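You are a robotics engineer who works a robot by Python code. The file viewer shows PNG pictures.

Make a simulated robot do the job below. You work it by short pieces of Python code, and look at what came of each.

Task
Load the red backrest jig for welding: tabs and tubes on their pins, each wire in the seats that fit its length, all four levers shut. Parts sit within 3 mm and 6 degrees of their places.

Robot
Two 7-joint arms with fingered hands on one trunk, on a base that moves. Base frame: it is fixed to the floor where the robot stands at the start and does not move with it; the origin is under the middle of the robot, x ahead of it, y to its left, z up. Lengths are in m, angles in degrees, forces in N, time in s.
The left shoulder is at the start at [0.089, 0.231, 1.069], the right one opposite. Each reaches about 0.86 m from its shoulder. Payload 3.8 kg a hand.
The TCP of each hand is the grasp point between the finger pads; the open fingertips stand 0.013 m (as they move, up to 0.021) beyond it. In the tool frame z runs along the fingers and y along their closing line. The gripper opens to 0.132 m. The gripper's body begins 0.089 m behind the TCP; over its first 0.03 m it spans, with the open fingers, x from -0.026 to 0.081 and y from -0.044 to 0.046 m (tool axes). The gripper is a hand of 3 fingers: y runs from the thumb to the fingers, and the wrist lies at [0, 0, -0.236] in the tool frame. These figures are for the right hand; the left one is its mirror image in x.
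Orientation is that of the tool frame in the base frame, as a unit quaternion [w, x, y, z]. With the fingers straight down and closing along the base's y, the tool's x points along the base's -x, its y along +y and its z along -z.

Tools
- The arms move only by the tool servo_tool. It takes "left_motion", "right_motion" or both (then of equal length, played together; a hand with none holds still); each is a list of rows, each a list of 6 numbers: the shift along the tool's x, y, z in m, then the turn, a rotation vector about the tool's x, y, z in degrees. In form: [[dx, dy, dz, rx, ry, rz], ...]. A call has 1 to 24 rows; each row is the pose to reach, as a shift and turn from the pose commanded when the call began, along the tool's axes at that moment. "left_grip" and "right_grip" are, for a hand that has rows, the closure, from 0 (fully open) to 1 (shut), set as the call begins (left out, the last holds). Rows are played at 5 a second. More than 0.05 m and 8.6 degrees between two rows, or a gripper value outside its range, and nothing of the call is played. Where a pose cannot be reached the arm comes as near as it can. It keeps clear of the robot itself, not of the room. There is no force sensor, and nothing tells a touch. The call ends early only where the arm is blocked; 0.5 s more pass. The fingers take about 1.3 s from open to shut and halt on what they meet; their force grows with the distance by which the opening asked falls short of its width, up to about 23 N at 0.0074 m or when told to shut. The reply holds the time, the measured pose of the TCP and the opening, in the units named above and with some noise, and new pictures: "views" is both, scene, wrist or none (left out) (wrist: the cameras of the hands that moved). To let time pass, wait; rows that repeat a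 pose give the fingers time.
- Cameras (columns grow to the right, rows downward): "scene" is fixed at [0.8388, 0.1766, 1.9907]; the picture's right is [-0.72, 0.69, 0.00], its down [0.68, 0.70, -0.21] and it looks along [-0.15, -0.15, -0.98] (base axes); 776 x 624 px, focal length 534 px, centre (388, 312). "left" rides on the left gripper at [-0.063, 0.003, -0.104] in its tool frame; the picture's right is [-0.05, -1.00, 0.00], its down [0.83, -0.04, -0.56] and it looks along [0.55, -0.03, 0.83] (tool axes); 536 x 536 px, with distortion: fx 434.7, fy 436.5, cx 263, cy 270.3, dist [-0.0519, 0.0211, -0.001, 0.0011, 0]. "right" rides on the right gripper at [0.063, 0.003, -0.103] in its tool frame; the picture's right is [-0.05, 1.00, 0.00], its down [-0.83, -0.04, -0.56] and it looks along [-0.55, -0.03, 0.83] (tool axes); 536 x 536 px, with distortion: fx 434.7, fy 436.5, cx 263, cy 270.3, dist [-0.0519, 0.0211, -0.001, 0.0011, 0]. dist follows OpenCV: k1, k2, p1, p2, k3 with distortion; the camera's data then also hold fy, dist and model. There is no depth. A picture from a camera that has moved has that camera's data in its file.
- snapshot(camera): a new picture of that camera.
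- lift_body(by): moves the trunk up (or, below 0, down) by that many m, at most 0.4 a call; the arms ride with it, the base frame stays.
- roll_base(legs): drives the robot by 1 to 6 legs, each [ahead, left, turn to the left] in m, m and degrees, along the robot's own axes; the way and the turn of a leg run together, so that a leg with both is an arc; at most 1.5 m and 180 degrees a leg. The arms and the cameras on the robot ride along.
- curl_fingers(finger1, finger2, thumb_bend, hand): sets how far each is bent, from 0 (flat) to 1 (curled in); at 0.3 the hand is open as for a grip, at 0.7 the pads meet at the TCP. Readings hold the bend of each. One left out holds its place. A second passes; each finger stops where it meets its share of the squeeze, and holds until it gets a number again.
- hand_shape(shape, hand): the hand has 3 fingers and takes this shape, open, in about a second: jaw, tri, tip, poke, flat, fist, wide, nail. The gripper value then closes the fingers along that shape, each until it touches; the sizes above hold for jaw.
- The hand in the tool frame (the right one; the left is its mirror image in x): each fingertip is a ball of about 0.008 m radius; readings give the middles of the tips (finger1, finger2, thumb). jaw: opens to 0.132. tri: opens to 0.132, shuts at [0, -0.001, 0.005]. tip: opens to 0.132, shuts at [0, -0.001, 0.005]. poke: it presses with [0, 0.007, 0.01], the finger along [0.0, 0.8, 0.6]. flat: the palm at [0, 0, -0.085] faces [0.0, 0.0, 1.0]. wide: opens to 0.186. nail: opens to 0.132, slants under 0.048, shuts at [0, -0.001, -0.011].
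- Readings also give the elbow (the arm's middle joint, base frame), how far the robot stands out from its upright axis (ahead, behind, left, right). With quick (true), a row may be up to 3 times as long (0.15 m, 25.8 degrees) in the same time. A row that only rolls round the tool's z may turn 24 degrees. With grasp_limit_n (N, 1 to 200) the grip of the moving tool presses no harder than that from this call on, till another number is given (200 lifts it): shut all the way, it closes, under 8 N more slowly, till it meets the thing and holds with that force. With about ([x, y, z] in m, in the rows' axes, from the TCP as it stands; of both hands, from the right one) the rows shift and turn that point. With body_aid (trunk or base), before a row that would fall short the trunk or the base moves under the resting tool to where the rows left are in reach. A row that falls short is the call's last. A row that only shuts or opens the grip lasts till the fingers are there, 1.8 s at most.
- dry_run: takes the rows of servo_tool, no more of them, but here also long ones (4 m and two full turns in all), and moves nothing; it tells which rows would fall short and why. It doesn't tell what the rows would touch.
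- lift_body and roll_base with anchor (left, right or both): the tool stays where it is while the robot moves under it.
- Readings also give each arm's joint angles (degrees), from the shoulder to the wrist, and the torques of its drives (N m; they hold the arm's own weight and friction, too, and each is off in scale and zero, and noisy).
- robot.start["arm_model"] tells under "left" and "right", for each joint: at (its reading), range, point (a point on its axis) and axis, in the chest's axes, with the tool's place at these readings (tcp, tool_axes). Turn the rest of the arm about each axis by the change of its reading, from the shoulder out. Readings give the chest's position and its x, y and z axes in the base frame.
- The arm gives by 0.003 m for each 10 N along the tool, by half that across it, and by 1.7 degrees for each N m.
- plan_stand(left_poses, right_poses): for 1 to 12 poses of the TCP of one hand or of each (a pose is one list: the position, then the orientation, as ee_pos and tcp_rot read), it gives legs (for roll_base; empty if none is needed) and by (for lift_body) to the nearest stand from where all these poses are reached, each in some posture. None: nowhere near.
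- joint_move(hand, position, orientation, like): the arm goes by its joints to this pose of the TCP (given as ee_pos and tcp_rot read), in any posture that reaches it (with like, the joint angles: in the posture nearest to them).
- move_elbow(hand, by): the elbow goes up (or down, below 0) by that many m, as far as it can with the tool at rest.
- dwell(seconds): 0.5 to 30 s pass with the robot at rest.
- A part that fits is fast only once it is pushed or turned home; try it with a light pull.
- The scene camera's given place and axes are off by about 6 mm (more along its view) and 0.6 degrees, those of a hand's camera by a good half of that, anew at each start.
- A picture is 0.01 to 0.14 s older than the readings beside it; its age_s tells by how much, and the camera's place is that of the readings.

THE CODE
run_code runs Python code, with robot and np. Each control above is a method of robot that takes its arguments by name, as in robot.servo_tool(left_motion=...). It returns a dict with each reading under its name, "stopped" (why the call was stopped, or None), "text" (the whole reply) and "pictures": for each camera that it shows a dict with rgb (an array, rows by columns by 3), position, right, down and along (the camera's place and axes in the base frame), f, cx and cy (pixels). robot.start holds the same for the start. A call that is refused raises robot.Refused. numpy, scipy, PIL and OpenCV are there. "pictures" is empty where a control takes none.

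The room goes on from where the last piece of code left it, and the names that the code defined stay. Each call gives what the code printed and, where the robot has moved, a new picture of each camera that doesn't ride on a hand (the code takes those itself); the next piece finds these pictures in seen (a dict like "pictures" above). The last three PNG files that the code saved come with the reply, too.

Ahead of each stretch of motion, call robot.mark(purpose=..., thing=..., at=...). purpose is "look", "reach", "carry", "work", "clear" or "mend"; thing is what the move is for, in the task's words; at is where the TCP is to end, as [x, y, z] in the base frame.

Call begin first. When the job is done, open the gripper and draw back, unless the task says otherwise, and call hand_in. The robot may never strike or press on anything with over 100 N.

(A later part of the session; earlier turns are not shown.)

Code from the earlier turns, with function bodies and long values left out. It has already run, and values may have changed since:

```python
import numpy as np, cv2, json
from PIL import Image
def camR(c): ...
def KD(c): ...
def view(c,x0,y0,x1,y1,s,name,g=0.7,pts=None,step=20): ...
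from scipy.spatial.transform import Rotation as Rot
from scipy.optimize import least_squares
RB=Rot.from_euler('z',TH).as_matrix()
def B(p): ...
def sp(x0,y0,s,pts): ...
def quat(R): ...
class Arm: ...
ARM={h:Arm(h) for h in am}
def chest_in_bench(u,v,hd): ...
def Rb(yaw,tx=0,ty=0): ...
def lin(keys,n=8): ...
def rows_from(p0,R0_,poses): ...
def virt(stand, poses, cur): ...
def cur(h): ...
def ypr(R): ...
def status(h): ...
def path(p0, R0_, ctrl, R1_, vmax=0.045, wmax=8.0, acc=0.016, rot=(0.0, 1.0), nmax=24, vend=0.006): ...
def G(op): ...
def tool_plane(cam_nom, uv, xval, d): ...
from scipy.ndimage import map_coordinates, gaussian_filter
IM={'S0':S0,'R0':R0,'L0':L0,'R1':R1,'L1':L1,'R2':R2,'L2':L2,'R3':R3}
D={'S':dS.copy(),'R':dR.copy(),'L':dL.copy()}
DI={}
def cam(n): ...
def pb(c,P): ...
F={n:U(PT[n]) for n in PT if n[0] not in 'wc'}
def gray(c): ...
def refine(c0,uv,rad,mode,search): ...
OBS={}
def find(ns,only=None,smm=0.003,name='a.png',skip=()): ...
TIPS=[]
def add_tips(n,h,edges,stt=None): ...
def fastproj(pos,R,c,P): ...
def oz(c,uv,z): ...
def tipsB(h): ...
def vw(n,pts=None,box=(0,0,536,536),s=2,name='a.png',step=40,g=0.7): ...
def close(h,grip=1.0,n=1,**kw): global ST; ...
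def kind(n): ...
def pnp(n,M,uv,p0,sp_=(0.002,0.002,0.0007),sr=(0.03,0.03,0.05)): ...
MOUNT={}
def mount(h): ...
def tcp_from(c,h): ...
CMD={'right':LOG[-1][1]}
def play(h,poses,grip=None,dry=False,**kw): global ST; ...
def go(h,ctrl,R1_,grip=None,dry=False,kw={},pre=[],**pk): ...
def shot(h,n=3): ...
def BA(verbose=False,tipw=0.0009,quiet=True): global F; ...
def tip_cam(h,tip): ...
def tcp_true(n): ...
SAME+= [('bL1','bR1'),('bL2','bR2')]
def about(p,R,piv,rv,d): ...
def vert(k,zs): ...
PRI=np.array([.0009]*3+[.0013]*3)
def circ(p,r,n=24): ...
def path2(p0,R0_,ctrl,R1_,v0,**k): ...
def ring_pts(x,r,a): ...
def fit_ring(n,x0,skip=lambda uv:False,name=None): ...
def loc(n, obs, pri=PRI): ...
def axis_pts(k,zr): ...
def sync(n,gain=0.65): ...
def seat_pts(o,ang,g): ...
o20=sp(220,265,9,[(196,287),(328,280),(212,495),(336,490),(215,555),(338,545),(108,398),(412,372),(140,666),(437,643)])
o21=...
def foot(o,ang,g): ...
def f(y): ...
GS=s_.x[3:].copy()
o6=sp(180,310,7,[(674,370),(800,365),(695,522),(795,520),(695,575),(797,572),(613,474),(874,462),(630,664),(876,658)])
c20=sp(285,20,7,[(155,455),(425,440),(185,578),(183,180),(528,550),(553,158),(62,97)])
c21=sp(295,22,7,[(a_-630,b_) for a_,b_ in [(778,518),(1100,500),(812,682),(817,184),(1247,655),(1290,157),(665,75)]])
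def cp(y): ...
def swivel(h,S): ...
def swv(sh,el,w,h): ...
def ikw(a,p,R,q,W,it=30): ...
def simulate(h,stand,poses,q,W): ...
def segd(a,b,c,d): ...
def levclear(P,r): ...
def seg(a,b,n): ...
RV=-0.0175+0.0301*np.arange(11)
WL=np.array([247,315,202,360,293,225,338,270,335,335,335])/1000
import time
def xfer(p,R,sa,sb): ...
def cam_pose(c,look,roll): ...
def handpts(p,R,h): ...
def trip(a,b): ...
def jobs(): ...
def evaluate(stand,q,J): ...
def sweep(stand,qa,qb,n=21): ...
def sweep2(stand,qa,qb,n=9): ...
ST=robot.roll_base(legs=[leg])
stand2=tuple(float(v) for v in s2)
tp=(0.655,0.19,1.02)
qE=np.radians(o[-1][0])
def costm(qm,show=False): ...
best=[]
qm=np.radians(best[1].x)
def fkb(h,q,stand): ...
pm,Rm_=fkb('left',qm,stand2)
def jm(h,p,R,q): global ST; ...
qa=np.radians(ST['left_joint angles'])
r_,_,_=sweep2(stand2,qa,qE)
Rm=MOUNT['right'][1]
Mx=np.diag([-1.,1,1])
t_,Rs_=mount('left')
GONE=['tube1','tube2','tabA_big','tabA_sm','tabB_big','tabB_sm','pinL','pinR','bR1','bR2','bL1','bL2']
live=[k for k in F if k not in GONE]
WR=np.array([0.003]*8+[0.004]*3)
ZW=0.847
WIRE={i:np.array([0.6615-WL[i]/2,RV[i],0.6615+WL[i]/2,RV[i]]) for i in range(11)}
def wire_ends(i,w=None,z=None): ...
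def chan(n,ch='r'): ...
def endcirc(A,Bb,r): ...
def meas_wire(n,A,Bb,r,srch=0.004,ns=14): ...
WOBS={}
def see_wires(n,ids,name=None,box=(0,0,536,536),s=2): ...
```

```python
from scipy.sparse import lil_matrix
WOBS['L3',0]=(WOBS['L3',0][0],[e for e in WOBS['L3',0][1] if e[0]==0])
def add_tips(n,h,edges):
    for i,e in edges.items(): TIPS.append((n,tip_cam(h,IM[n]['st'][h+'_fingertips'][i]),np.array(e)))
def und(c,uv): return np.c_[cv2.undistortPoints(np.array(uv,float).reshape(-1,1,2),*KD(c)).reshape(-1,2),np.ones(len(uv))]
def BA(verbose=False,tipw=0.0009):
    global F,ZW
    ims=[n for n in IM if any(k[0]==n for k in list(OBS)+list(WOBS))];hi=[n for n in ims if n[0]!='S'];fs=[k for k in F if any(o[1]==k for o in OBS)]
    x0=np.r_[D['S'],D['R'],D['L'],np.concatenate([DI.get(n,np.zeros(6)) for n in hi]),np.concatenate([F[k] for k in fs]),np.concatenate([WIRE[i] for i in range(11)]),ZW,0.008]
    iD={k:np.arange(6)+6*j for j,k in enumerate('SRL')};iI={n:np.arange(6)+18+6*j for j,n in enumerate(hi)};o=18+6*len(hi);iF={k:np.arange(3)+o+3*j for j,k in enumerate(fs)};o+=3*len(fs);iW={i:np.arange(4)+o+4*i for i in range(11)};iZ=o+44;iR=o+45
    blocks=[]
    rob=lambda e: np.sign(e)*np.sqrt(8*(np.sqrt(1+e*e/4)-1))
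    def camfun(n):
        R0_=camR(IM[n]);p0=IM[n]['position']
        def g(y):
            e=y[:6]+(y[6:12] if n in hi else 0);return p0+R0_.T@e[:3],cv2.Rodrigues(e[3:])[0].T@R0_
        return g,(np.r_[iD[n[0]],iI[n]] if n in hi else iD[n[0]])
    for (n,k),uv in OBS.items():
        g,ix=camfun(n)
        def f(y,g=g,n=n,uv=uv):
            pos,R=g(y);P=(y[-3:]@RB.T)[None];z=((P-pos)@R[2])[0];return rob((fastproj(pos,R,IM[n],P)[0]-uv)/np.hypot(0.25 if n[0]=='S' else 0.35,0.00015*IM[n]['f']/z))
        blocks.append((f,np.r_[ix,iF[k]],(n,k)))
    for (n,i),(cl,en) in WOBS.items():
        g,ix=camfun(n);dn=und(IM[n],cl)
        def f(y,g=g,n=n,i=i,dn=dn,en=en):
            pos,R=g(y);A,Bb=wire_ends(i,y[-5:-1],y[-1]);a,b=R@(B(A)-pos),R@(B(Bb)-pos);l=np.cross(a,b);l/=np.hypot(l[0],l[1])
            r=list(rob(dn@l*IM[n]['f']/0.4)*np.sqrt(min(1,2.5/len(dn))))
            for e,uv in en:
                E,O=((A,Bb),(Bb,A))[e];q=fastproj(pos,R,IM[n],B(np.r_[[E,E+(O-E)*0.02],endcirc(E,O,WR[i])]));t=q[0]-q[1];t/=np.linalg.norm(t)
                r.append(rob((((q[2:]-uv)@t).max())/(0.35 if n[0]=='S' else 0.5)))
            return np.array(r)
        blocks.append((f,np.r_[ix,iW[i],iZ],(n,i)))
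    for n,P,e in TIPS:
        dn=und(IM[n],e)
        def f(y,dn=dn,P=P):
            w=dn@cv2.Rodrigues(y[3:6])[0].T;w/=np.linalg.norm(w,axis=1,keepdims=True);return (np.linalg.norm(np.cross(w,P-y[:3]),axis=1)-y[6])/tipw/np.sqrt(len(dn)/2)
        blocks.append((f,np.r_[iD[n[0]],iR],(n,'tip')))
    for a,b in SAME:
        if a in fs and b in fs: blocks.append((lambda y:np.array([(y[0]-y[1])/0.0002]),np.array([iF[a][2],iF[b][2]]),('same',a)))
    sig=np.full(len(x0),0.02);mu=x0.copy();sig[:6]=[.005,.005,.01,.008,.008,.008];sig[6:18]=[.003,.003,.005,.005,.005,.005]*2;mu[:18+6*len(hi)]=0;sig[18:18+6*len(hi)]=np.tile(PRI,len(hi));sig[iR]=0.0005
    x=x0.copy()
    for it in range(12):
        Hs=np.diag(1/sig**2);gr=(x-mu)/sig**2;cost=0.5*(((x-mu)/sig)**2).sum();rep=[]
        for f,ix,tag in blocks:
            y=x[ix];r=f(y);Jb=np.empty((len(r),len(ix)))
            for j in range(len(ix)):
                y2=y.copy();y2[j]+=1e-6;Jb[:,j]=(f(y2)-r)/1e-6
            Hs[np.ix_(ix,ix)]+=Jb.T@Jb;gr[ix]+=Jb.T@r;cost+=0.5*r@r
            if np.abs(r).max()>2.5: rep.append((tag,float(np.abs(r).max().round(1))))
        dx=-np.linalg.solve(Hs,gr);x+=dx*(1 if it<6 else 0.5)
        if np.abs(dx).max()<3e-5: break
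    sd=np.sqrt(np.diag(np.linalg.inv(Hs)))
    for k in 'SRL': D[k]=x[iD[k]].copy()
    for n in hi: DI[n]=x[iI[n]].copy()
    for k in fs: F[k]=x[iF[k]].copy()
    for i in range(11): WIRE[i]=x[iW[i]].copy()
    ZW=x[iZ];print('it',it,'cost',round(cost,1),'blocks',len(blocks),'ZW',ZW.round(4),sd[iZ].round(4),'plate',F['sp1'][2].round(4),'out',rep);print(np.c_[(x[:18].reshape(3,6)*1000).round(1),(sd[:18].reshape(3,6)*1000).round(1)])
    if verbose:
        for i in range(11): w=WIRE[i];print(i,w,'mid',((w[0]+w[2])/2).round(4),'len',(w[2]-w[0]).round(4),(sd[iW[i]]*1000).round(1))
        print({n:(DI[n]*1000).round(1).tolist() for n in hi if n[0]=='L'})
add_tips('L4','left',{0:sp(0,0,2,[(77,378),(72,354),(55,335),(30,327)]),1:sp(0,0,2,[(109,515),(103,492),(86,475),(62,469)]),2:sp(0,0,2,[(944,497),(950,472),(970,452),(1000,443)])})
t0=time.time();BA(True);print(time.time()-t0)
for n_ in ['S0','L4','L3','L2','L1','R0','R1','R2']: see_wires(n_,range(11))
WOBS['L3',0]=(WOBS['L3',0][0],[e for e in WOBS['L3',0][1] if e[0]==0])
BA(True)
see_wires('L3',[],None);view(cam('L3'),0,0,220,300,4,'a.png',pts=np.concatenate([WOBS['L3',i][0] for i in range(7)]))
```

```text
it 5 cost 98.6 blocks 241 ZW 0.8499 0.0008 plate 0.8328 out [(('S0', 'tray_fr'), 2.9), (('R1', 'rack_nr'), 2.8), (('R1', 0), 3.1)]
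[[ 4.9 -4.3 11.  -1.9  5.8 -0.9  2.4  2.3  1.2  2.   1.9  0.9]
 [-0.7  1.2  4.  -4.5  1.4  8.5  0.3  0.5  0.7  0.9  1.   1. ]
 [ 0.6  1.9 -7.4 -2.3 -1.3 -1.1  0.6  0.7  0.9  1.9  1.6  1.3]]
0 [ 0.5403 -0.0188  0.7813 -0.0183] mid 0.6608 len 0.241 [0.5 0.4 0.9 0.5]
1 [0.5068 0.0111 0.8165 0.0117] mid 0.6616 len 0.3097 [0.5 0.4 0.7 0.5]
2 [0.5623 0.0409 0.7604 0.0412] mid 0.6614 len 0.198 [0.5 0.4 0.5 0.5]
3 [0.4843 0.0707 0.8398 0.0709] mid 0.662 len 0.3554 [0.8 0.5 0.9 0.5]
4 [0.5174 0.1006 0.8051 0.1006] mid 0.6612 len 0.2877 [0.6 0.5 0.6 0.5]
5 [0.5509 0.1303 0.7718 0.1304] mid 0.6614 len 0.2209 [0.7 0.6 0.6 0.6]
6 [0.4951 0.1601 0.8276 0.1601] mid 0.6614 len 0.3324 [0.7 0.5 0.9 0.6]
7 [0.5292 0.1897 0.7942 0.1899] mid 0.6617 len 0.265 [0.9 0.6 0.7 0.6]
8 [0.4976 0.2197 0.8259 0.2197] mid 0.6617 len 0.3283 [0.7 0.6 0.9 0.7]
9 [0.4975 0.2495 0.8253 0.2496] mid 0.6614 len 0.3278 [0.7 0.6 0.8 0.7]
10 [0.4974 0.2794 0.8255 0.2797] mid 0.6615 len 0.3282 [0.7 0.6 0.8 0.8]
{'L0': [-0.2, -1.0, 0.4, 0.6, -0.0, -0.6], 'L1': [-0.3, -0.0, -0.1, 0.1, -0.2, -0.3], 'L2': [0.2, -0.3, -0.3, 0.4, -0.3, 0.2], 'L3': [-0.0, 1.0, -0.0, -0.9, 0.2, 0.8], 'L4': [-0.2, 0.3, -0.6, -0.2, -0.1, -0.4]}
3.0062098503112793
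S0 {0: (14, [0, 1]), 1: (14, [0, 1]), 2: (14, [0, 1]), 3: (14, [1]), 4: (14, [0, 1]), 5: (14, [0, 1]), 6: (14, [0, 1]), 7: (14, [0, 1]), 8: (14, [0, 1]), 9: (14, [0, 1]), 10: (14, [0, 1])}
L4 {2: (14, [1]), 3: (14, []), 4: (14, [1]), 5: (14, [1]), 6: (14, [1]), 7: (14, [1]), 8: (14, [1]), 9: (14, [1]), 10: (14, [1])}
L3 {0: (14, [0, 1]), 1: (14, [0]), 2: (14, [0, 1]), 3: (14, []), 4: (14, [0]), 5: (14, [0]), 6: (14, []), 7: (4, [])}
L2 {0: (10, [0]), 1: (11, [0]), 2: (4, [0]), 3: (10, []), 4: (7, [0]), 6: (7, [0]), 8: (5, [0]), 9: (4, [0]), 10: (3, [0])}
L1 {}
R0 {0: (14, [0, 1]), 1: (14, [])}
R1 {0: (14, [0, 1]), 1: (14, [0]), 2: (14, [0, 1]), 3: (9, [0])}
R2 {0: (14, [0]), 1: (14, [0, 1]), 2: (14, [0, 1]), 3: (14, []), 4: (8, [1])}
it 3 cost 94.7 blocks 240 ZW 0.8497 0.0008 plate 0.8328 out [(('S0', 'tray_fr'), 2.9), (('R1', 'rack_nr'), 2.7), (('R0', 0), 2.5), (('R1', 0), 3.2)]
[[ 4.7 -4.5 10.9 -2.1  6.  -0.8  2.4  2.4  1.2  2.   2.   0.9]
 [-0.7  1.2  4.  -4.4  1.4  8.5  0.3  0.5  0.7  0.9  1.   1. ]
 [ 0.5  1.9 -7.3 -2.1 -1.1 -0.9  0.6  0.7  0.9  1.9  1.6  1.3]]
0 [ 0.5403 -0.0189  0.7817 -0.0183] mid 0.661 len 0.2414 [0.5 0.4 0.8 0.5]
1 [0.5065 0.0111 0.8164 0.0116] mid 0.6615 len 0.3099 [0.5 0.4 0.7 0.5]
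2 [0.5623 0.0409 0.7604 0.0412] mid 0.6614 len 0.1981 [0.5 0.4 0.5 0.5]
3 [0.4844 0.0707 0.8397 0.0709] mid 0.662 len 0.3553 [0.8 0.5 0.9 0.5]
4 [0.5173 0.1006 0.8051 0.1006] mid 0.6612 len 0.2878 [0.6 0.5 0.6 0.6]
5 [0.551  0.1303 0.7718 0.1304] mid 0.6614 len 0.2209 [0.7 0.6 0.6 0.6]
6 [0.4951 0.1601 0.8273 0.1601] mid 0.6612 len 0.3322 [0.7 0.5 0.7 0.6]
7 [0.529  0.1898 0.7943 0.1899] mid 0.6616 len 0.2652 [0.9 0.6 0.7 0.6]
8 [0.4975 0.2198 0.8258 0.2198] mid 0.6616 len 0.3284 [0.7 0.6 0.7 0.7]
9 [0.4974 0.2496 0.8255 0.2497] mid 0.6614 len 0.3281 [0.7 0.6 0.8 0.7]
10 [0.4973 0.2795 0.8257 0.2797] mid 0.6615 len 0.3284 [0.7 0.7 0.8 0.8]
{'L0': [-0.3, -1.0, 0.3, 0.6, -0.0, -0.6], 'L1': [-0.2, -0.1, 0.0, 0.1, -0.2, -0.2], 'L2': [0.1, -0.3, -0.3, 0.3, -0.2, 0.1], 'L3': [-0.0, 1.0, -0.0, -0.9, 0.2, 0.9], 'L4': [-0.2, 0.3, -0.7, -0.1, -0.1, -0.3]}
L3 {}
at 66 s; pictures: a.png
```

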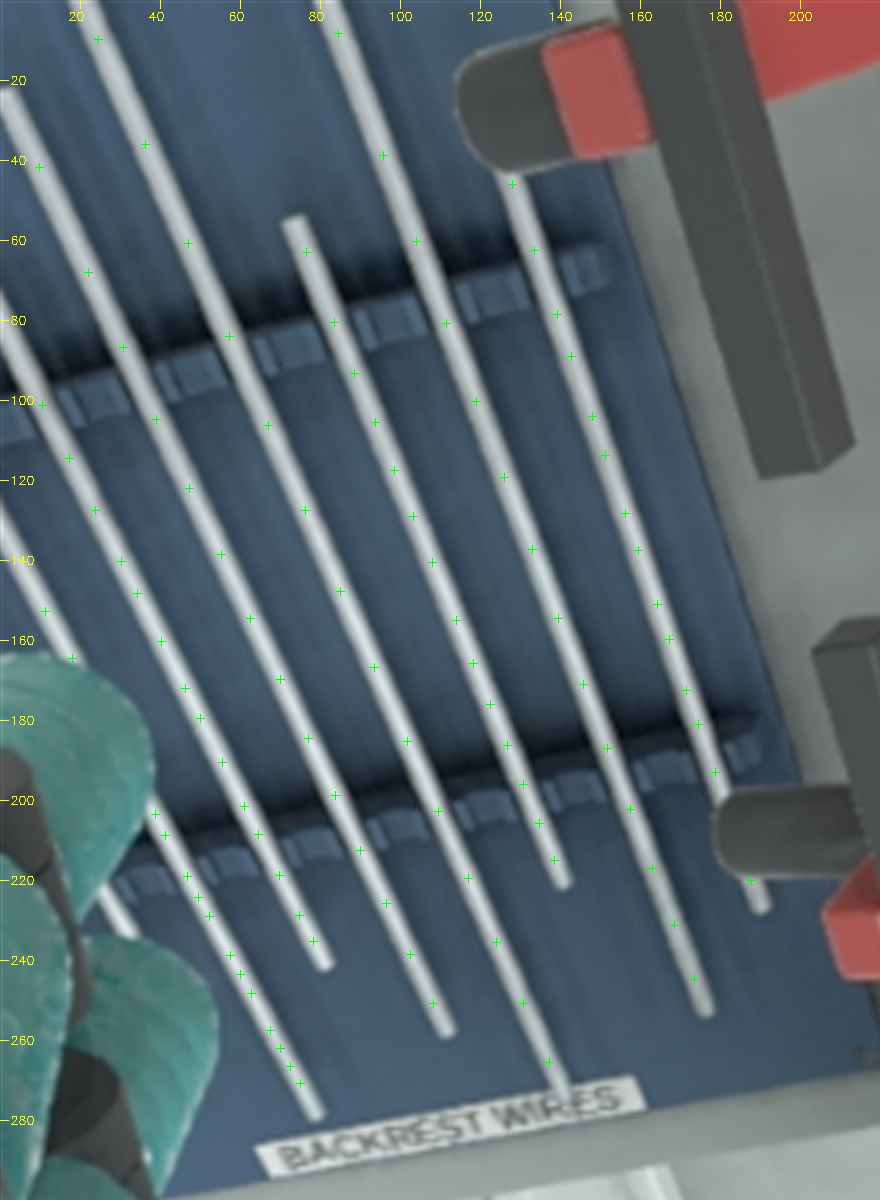

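```python
t1=vw('R15',None,box=(262,15,352,115),s=6,name=None,step=10,g=0.5);t2=vw('R16',None,box=(272,30,382,155),s=4.8,name=None,step=10,g=0.5)
Image.fromarray(np.hstack([t1,t2])).save('a.png')
t1=vw('R14',None,box=(283,300,343,395),s=7,name=None,step=10,g=0.45);t2=vw('R16',None,box=(287,320,352,436),s=665/116,name=None,step=10,g=0.45);t3=vw('R3',None,box=(180,260,230,330),s=9.5,name=None,step=10,g=0.45)
Image.fromarray(np.hstack([t1,t2[:665],t3])).save('b.png')
t1=vw('R3',None,box=(235,0,300,75),s=8,name=None,step=10,g=0.45);t2=vw('R2',None,box=(255,50,305,125),s=8,name=None,step=10,g=0.45);t3=vw('R22',None,box=(208,175,268,250),s=8,name=None,step=10,g=0.45)
Image.fromarray(np.hstack([t1,t2,t3])).save('c.png')
```

```text
at 66 s; pictures: a.png, b.png, c.png
```

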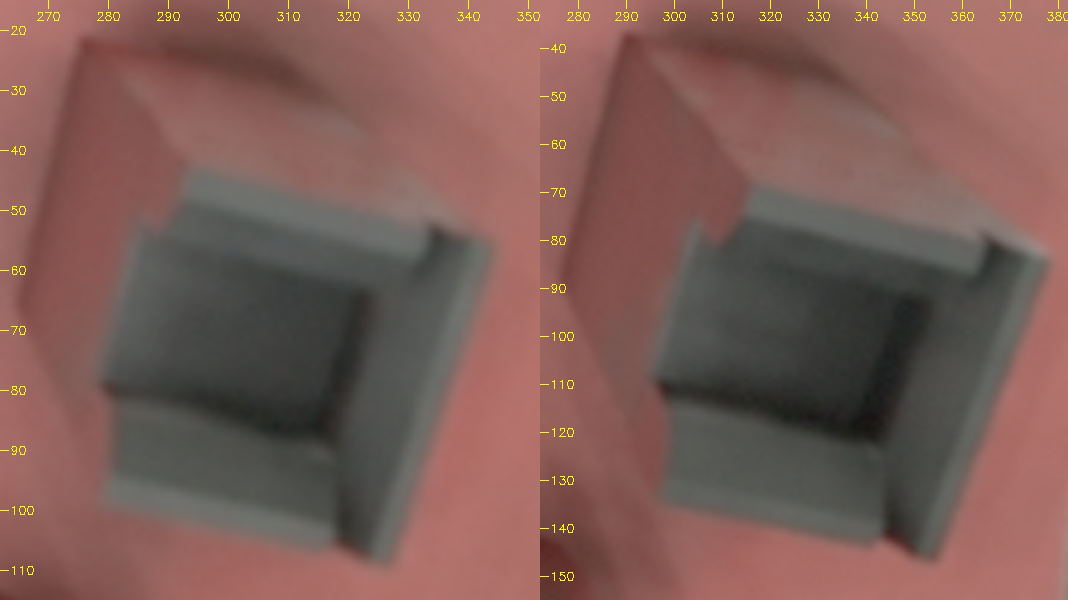

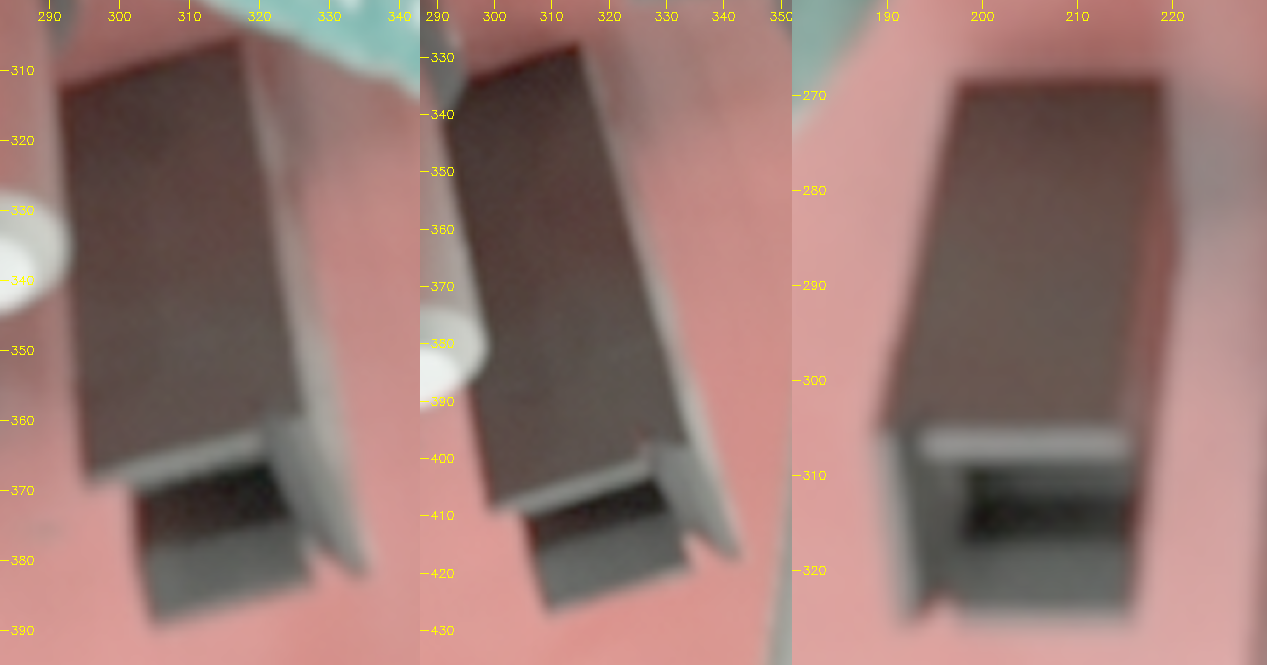

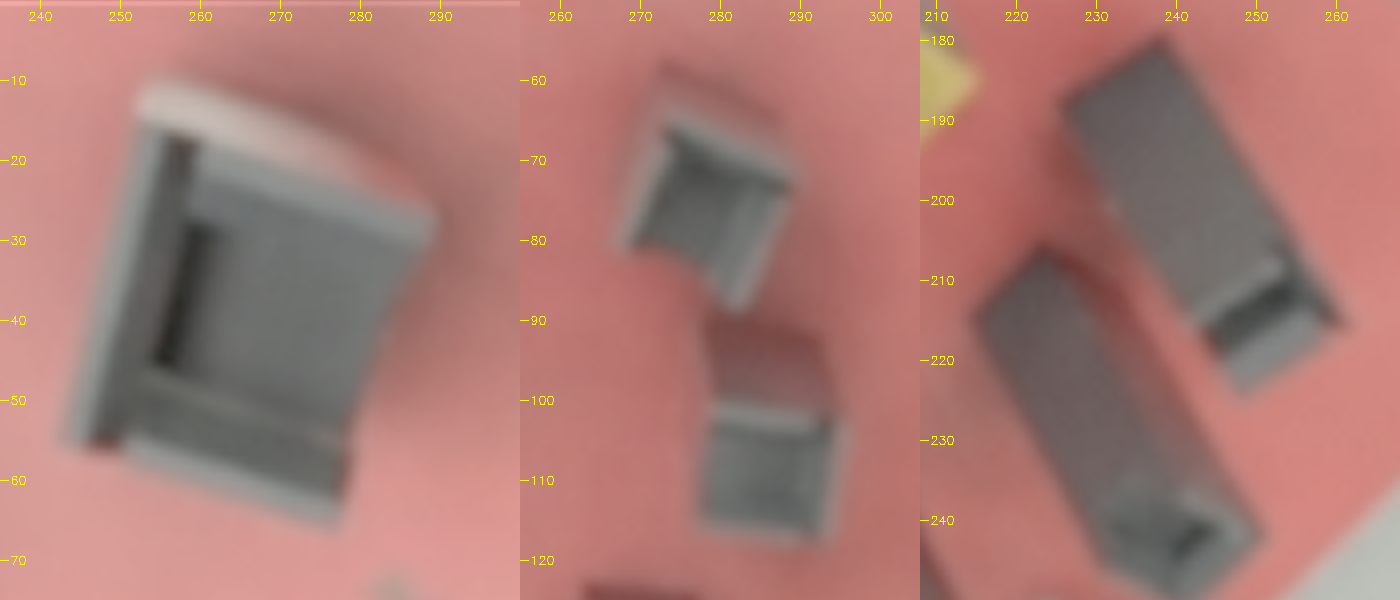

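```python
def off(o,pts): return [(a_-o,b_) for a_,b_ in pts]
# corner ids: 6 front -b, 7 front +b, 8 end -b, 9 end +b, 10..13 the same at the plate
CO=[('R15',('c',0,1),[7,6,9,8,11],sp(262,15,6,[(186,168),(101,497),(497,245),(391,568),(80,38)])),
('R16',('c',0,1),[7,6,9,8,11],sp(272,30,4.8,off(540,[(751,182),(661,500),(1049,258),(937,562),(626,34)]))),
('R14',('c',2,1),[7,6,9,8,11,13],sp(283,300,7,[(85,475),(152,630),(303,412),(372,575),(58,90),(243,38)])),
('R16',('c',2,1),[7,6,9,8,13],sp(287,320,665/116,off(420,[(490,503),(547,615),(688,440),(745,558),(579,44)]))),
('R3',('c',2,-1),[8,6,9,7,12,10],sp(180,260,9.5,off(792,[(875,430),(1129,428),(902,627),(1133,625),(953,80),(1166,76)]))),
('R6',('c',2,-1),[8,9,6,7],sp(180,310,7,[(55,305),(185,502),(325,230),(436,430)])),
('R3',('c',1,-1),[8,9,6,7],sp(235,0,8,[(140,122),(60,443),(437,212),(339,533)])),
('R2',('c',0,-1),[9,8,7,6],sp(255,50,8,off(520,[(668,105),(800,180),(613,248),(745,317)]))),
('R22',('c',0,-1),[11,13,7,6,8],sp(208,175,8,off(920,[(1058,103),(1163,35),(1192,318),(1243,400),(1348,325)]))),
('R20',('c',1,1),[0,2,6,7,8,9,11],c20),('R21',('c',1,1),[0,2,6,7,8,9,11],c21),
('R20',('s',7,-1),list(range(10)),o20),('R21',('s',7,-1),list(range(10)),o21),('R6',('s',0,-1),list(range(10)),o6),
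('R14',('s',7,-1),[10,11,8,9],sp(0,0,2,[(499,698),(545,697),(501,867),(553,866)])),
('R14',('s',6,-1),[10,11,8,9],sp(0,0,2,[(388,729),(434,728),(376,897),(426,896)])),
('R14',('s',5,-1),[10,11,8,9],sp(0,0,2,[(284,758),(328,757),(258,924),(307,922)])),
('R16',('s',7,1),[7,6],sp(170,0,7,off(945,[(1047,258),(1536,218)]))),
('R22',('s',0,1),[10,11],sp(208,175,8,off(920,[(971,318),(1043,243)]))),
]
JN=['vc','psi','u0','du','h0','dh','zs','uc','hc','vo','al','uo','zc','ho']
JP=dict(zip(JN,[-0.3828,0,0.5758,0.03594,0.1809,-0.0113,0.874,0.7025,0.166,0.115,17.3,0.7025,0.866,0.166]));GS=list(GS);GC=[0.0133,0.0093,0.005,0.0088,0.0173,0.0035]
def slot(kind_,i,J=None):
    J=J or JP;Rz=Rot.from_euler('z',J['psi'],degrees=True).as_matrix();c0=np.array([0.70,J['vc'],0])
    if kind_=='s': c=np.array([J['u0']+i*J['du'],J['vc'],J['zs']]);ang=90;h=J['h0']+i*J['dh']
    else: sg=1-i;c=np.array([J['uc'] if i==1 else J['uo'],J['vc']+sg*J['vo'],J['zc']]);ang=-sg*J['al'];h=J['hc'] if i==1 else J['ho']
    return c0+Rz@(c-c0),ang+J['psi'],h
def seat(key,J=None,gs=None,gc=None):
    c,ang,h=slot(key[0],key[1],J);ang=ang if key[2]>0 else ang+180;o=c+h*np.array([np.cos(np.radians(ang)),np.sin(np.radians(ang)),0])
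    P=seat_pts(o,ang,(gs if gs is not None else GS) if key[0]=='s' else (gc if gc is not None else GC));Q=P[6:].copy();Q[:,2]=F['sp1'][2];return np.r_[P,Q]
def fitjig():
    global JP,GS,GC
    cs={n:cam(n) for n,_,_,_ in CO}
    def f(y):
        J=dict(zip(JN,y[:14]));return np.r_[np.concatenate([(pb(cs[n],seat(k,J,y[14:20],y[20:26])[ix])-np.array(uv)).ravel() for n,k,ix,uv in CO]),(y[22]-0.005)/0.0003]
    y0=np.r_[[JP[k] for k in JN],GS,GC];s_=least_squares(f,y0,x_scale=[0.001 if k not in('psi','al') else 0.3 for k in JN]+[0.001]*12,loss='soft_l1',f_scale=0.7)
    JP=dict(zip(JN,s_.x[:14]));GS,GC=s_.x[14:20],s_.x[20:26];print({k:round(float(v),4) for k,v in JP.items()},GS,GC)
    for n,k,ix,uv in CO: e=pb(cs[n],seat(k)[ix])-np.array(uv);print(n,k,e.mean(0).round(1),np.abs(e).max().round(1),end=' | ')
fitjig()
KEYS=[('s',i,s_) for i in range(8) for s_ in(-1,1)]+[('c',i,s_) for i in range(3) for s_ in(-1,1)]
def corners(ids=(6,7,8,9)): return np.concatenate([seat(k)[list(ids)] for k in KEYS])
vw('R23',corners(),box=(135,110,470,390),s=4,name='a.png');vw('L3',corners(),box=(310,10,510,215),s=5,name='b.png');vw('S0',corners(),box=(190,160,400,365),s=5.5,name='c.png')
```

```text
{'vc': -0.3828, 'psi': 0.0284, 'u0': 0.5758, 'du': 0.0359, 'h0': 0.1803, 'dh': -0.0113, 'zs': 0.8745, 'uc': 0.7017, 'hc': 0.1663, 'vo': 0.1153, 'al': 17.4067, 'uo': 0.7015, 'zc': 0.8665, 'ho': 0.1661} [0.0133 0.0062 0.0042 0.0079 0.0145 0.0035] [0.0132 0.0091 0.005  0.0092 0.017  0.0035]
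R15 ('c', 0, 1) [-1.5  0.5] 2.1 | R16 ('c', 0, 1) [ 1.8 -0.7] 3.0 | R14 ('c', 2, 1) [-1.2 -1.2] 2.3 | R16 ('c', 2, 1) [0.6 0.4] 1.4 | R3 ('c', 2, -1) [-0.3  0.5] 1.1 | R6 ('c', 2, -1) [ 0.3 -0.8] 1.4 | R3 ('c', 1, -1) [-0.1  0.3] 0.8 | R2 ('c', 0, -1) [ 0.5 -0.4] 1.2 | R22 ('c', 0, -1) [-0.4 -0.5] 1.5 | R20 ('c', 1, 1) [-0.6  0.4] 1.7 | R21 ('c', 1, 1) [0.4 0.5] 1.4 | R20 ('s', 7, -1) [-0.3 -0.3] 1.4 | R21 ('s', 7, -1) [-0.5  0.2] 2.2 | R6 ('s', 0, -1) [-0.1  0.1] 1.5 | R14 ('s', 7, -1) [ 0.3 -0.8] 2.2 | R14 ('s', 6, -1) [ 0.4 -0.8] 1.9 | R14 ('s', 5, -1) [ 0.8 -0.6] 1.6 | R16 ('s', 7, 1) [ 2.8 -0.9] 3.9 | R22 ('s', 0, 1) [-0.5 -0.7] 1.0 |
at 66 s; pictures: a.png, b.png, c.png
```

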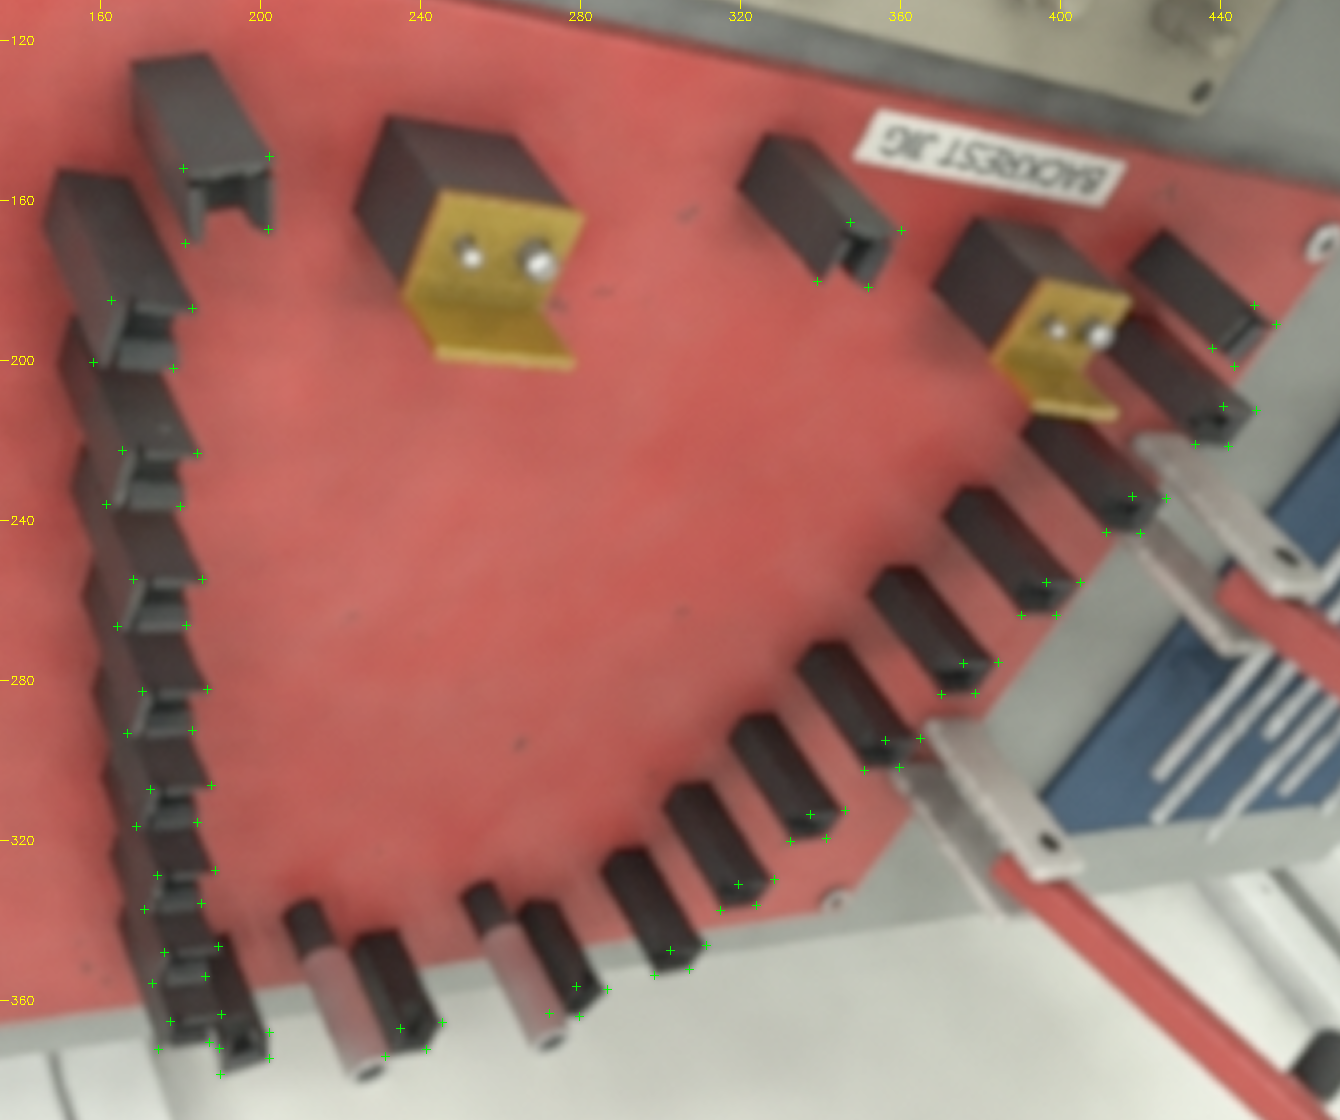

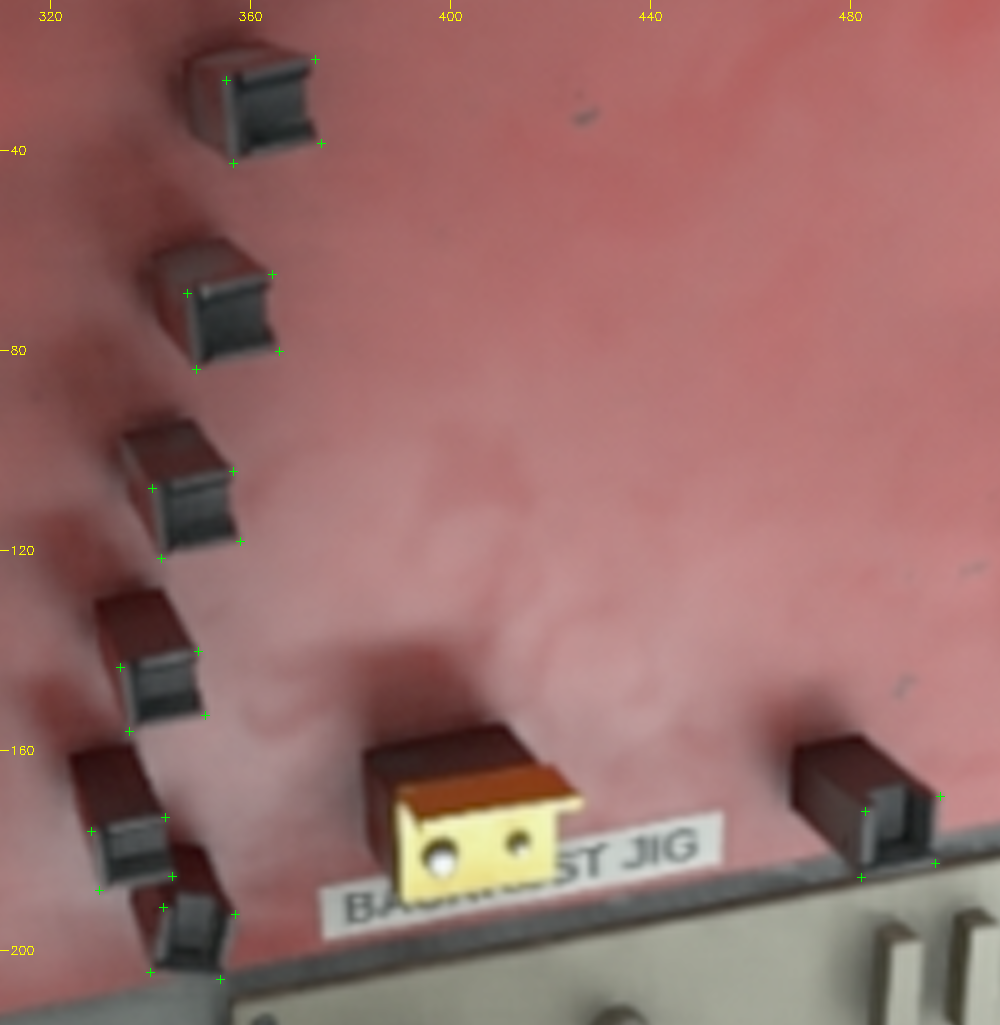

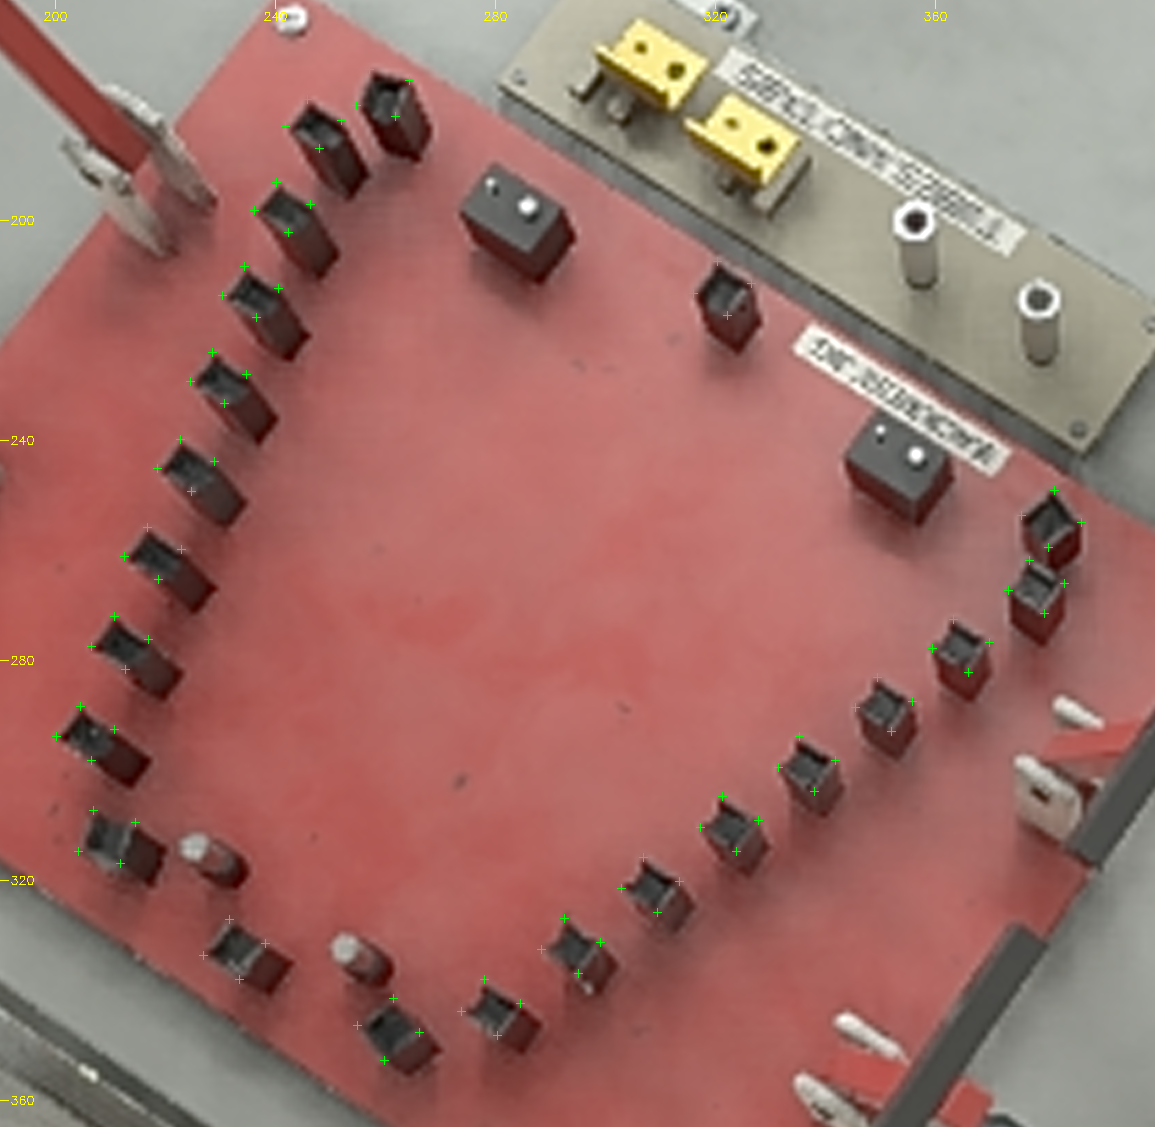

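```python
def knuckle(n,uv,xv):
    h='right' if n[0]=='R' else 'left';t,Rm=MOUNT[h];e=D[n[0]];o=t+Rm@e[:3];d=Rm@cv2.Rodrigues(e[3:])[0]@und(IM[n],[uv])[0];return o+d*(xv-o[0])/d[0]
print('knuckles at 19.5 mm',knuckle('R4',(410.5,186.5),0.0205),knuckle('R4',(141,251),0.0095),IM['R4']['st']['right_fingertips'])
def wire_mid(i): A,Bb=wire_ends(i);return (A+Bb)/2
g=wire_mid(10)+[0,0.0005,0.0047];print(g)
args=([g+[0,0,0.10],g+[0,0,0.018]],Rb(180));pk=dict(vmax=0.04,acc=0.014,vend=0.002)
ps=path(*CMD['left'],*args,**pk);o=simulate('left',stand2,ps,np.radians(ST['left_joint angles']),np.ones(7));print(len(ps),o[-1][0].round(0),max(x[1][1] for x in o),[ (p[0][1]).round(3) for p in ps])
go('left',*args,grip=G(0.0135),**pk)
n=shot('left');vw(n,np.r_[tipsB('left'),[e for i in range(6,11) for e in wire_ends(i)],[wire_mid(i) for i in range(6,11)]]);print(ST['left_fingertips'])
```

```text
knuckles at 19.5 mm [ 0.0205  0.033  -0.0119] [ 0.0095 -0.0289 -0.015 ] [[0.0121, 0.0178, 0.004], [-0.0115, 0.0182, 0.0053], [0.0, -0.0189, 0.0042]]
[0.6615 0.2801 0.8584]
8 [  95.  120. -122.   93.  109.  -57.  -93.] 0.2424842512021082 [np.float64(0.197), np.float64(0.215), np.float64(0.24), np.float64(0.262), np.float64(0.274), np.float64(0.279), np.float64(0.28), np.float64(0.28)]
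left t 67.6 tcp [0.6611 0.2795 0.8762] rpy [ -0.23   0.02 179.9 ] open 0.0236 elbow [0.409 0.24  1.271] q [95.2, 119.9, -122.3, 93.4, 108.8, -56.6, -92.3] stopped None trunk 0.013
  miss mm [-0.4 -0.6 -0.2] 8 rows
L5 tcp by camera [0.6603 0.279  0.878 ] [  -0.15   -0.03 -179.98] - cmd [-1.1 -1.2  1.6]
[[-0.0125, 0.0162, 0.0043], [0.0122, 0.0162, 0.005], [0.0007, -0.0255, 0.0041]]
at 68 s; pictures: scene, a.png
```

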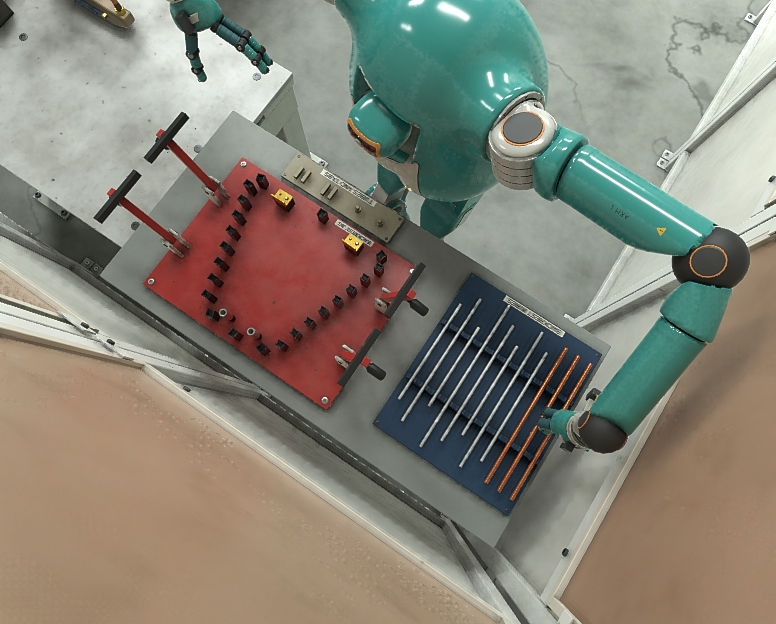

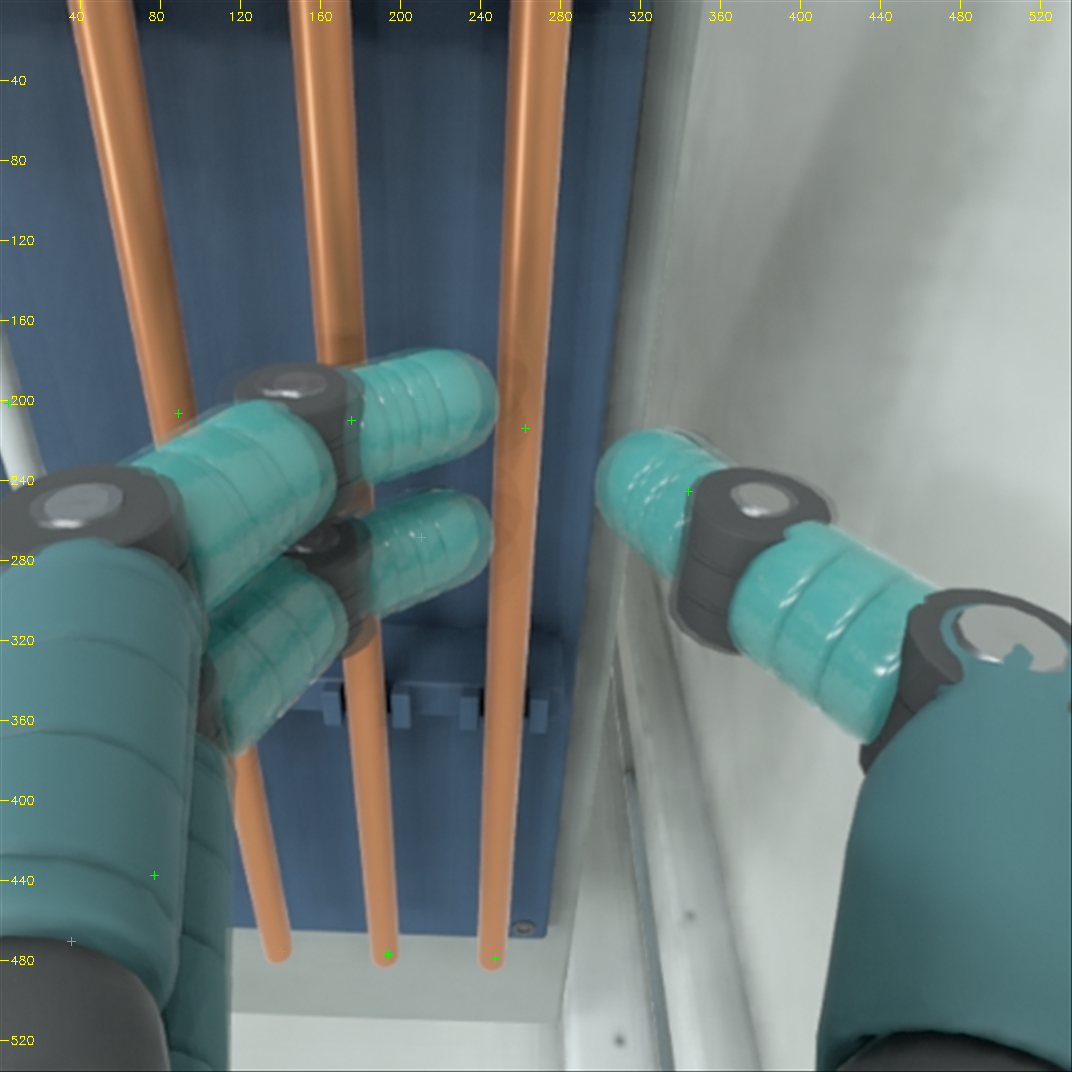

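```python
del IM['L5']
n=shot('left');print(n)
see_wires(n,[8,9,10],'a.png');find([n],only=['rack_fl'],name='c.png')
BA(True);print(tcp_true(n)[0],ypr(tcp_true(n)[1]))
vw(n,None,box=(170,160,370,310),s=6,name='b.png',step=20)
```

```text
L5 tcp by camera [0.6603 0.2789 0.878 ] [  -0.15   -0.03 -179.98] - cmd [-1.1 -1.2  1.6]
L5
L5 {8: (14, []), 9: (14, []), 10: (14, [])}
it 3 cost 105.4 blocks 244 ZW 0.85 0.0008 plate 0.8328 out [(('S0', 'tray_fr'), 2.9), (('R1', 'rack_nr'), 2.9), (('R1', 0), 3.2)]
[[ 5.4 -4.4 11.5 -1.8  5.5 -1.7  2.3  2.3  1.1  1.9  1.9  0.9]
 [-0.8  1.2  4.  -4.3  1.8  8.   0.3  0.5  0.7  0.9  1.   1. ]
 [ 0.6  1.7 -7.2 -3.5 -0.6 -1.6  0.6  0.6  0.8  1.7  1.5  1.2]]
0 [ 0.5399 -0.019   0.781  -0.0183] mid 0.6605 len 0.2411 [0.4 0.4 0.8 0.5]
1 [0.5062 0.0109 0.8158 0.0116] mid 0.661 len 0.3097 [0.4 0.4 0.7 0.5]
2 [0.5619 0.0408 0.7599 0.0412] mid 0.6609 len 0.198 [0.5 0.4 0.5 0.5]
3 [0.4839 0.0705 0.8391 0.0709] mid 0.6615 len 0.3552 [0.7 0.4 0.8 0.5]
4 [0.5169 0.1003 0.8045 0.1006] mid 0.6607 len 0.2876 [0.6 0.4 0.6 0.5]
5 [0.5505 0.1301 0.7712 0.1303] mid 0.6609 len 0.2208 [0.7 0.5 0.6 0.5]
6 [0.4947 0.1598 0.8267 0.1601] mid 0.6607 len 0.332 [0.6 0.5 0.7 0.6]
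7 [0.5286 0.1895 0.7936 0.1898] mid 0.6611 len 0.2651 [0.9 0.6 0.7 0.6]
8 [0.497  0.2192 0.8251 0.2197] mid 0.6611 len 0.3281 [0.7 0.5 0.7 0.6]
9 [0.4969 0.2493 0.8247 0.2496] mid 0.6608 len 0.3279 [0.7 0.5 0.7 0.6]
10 [0.4967 0.2791 0.8249 0.2796] mid 0.6608 len 0.3282 [0.7 0.6 0.7 0.6]
{'L0': [-0.2, -1.1, 0.5, 0.6, 0.1, -0.7], 'L1': [-0.2, -0.3, -0.1, 0.3, -0.2, -0.2], 'L2': [0.1, -0.3, -0.2, 0.5, -0.4, 0.1], 'L3': [-0.2, 0.9, -0.0, -0.6, 0.2, 0.7], 'L4': [-0.5, -0.2, -1.2, 0.4, -0.2, -0.4], 'L5': [0.6, 1.0, 0.5, -1.4, 0.3, 0.2]}
[0.6616 0.2796 0.8782] [  -0.1707    0.0452 -179.9787]
at 68 s; pictures: a.png, c.png, b.png
```

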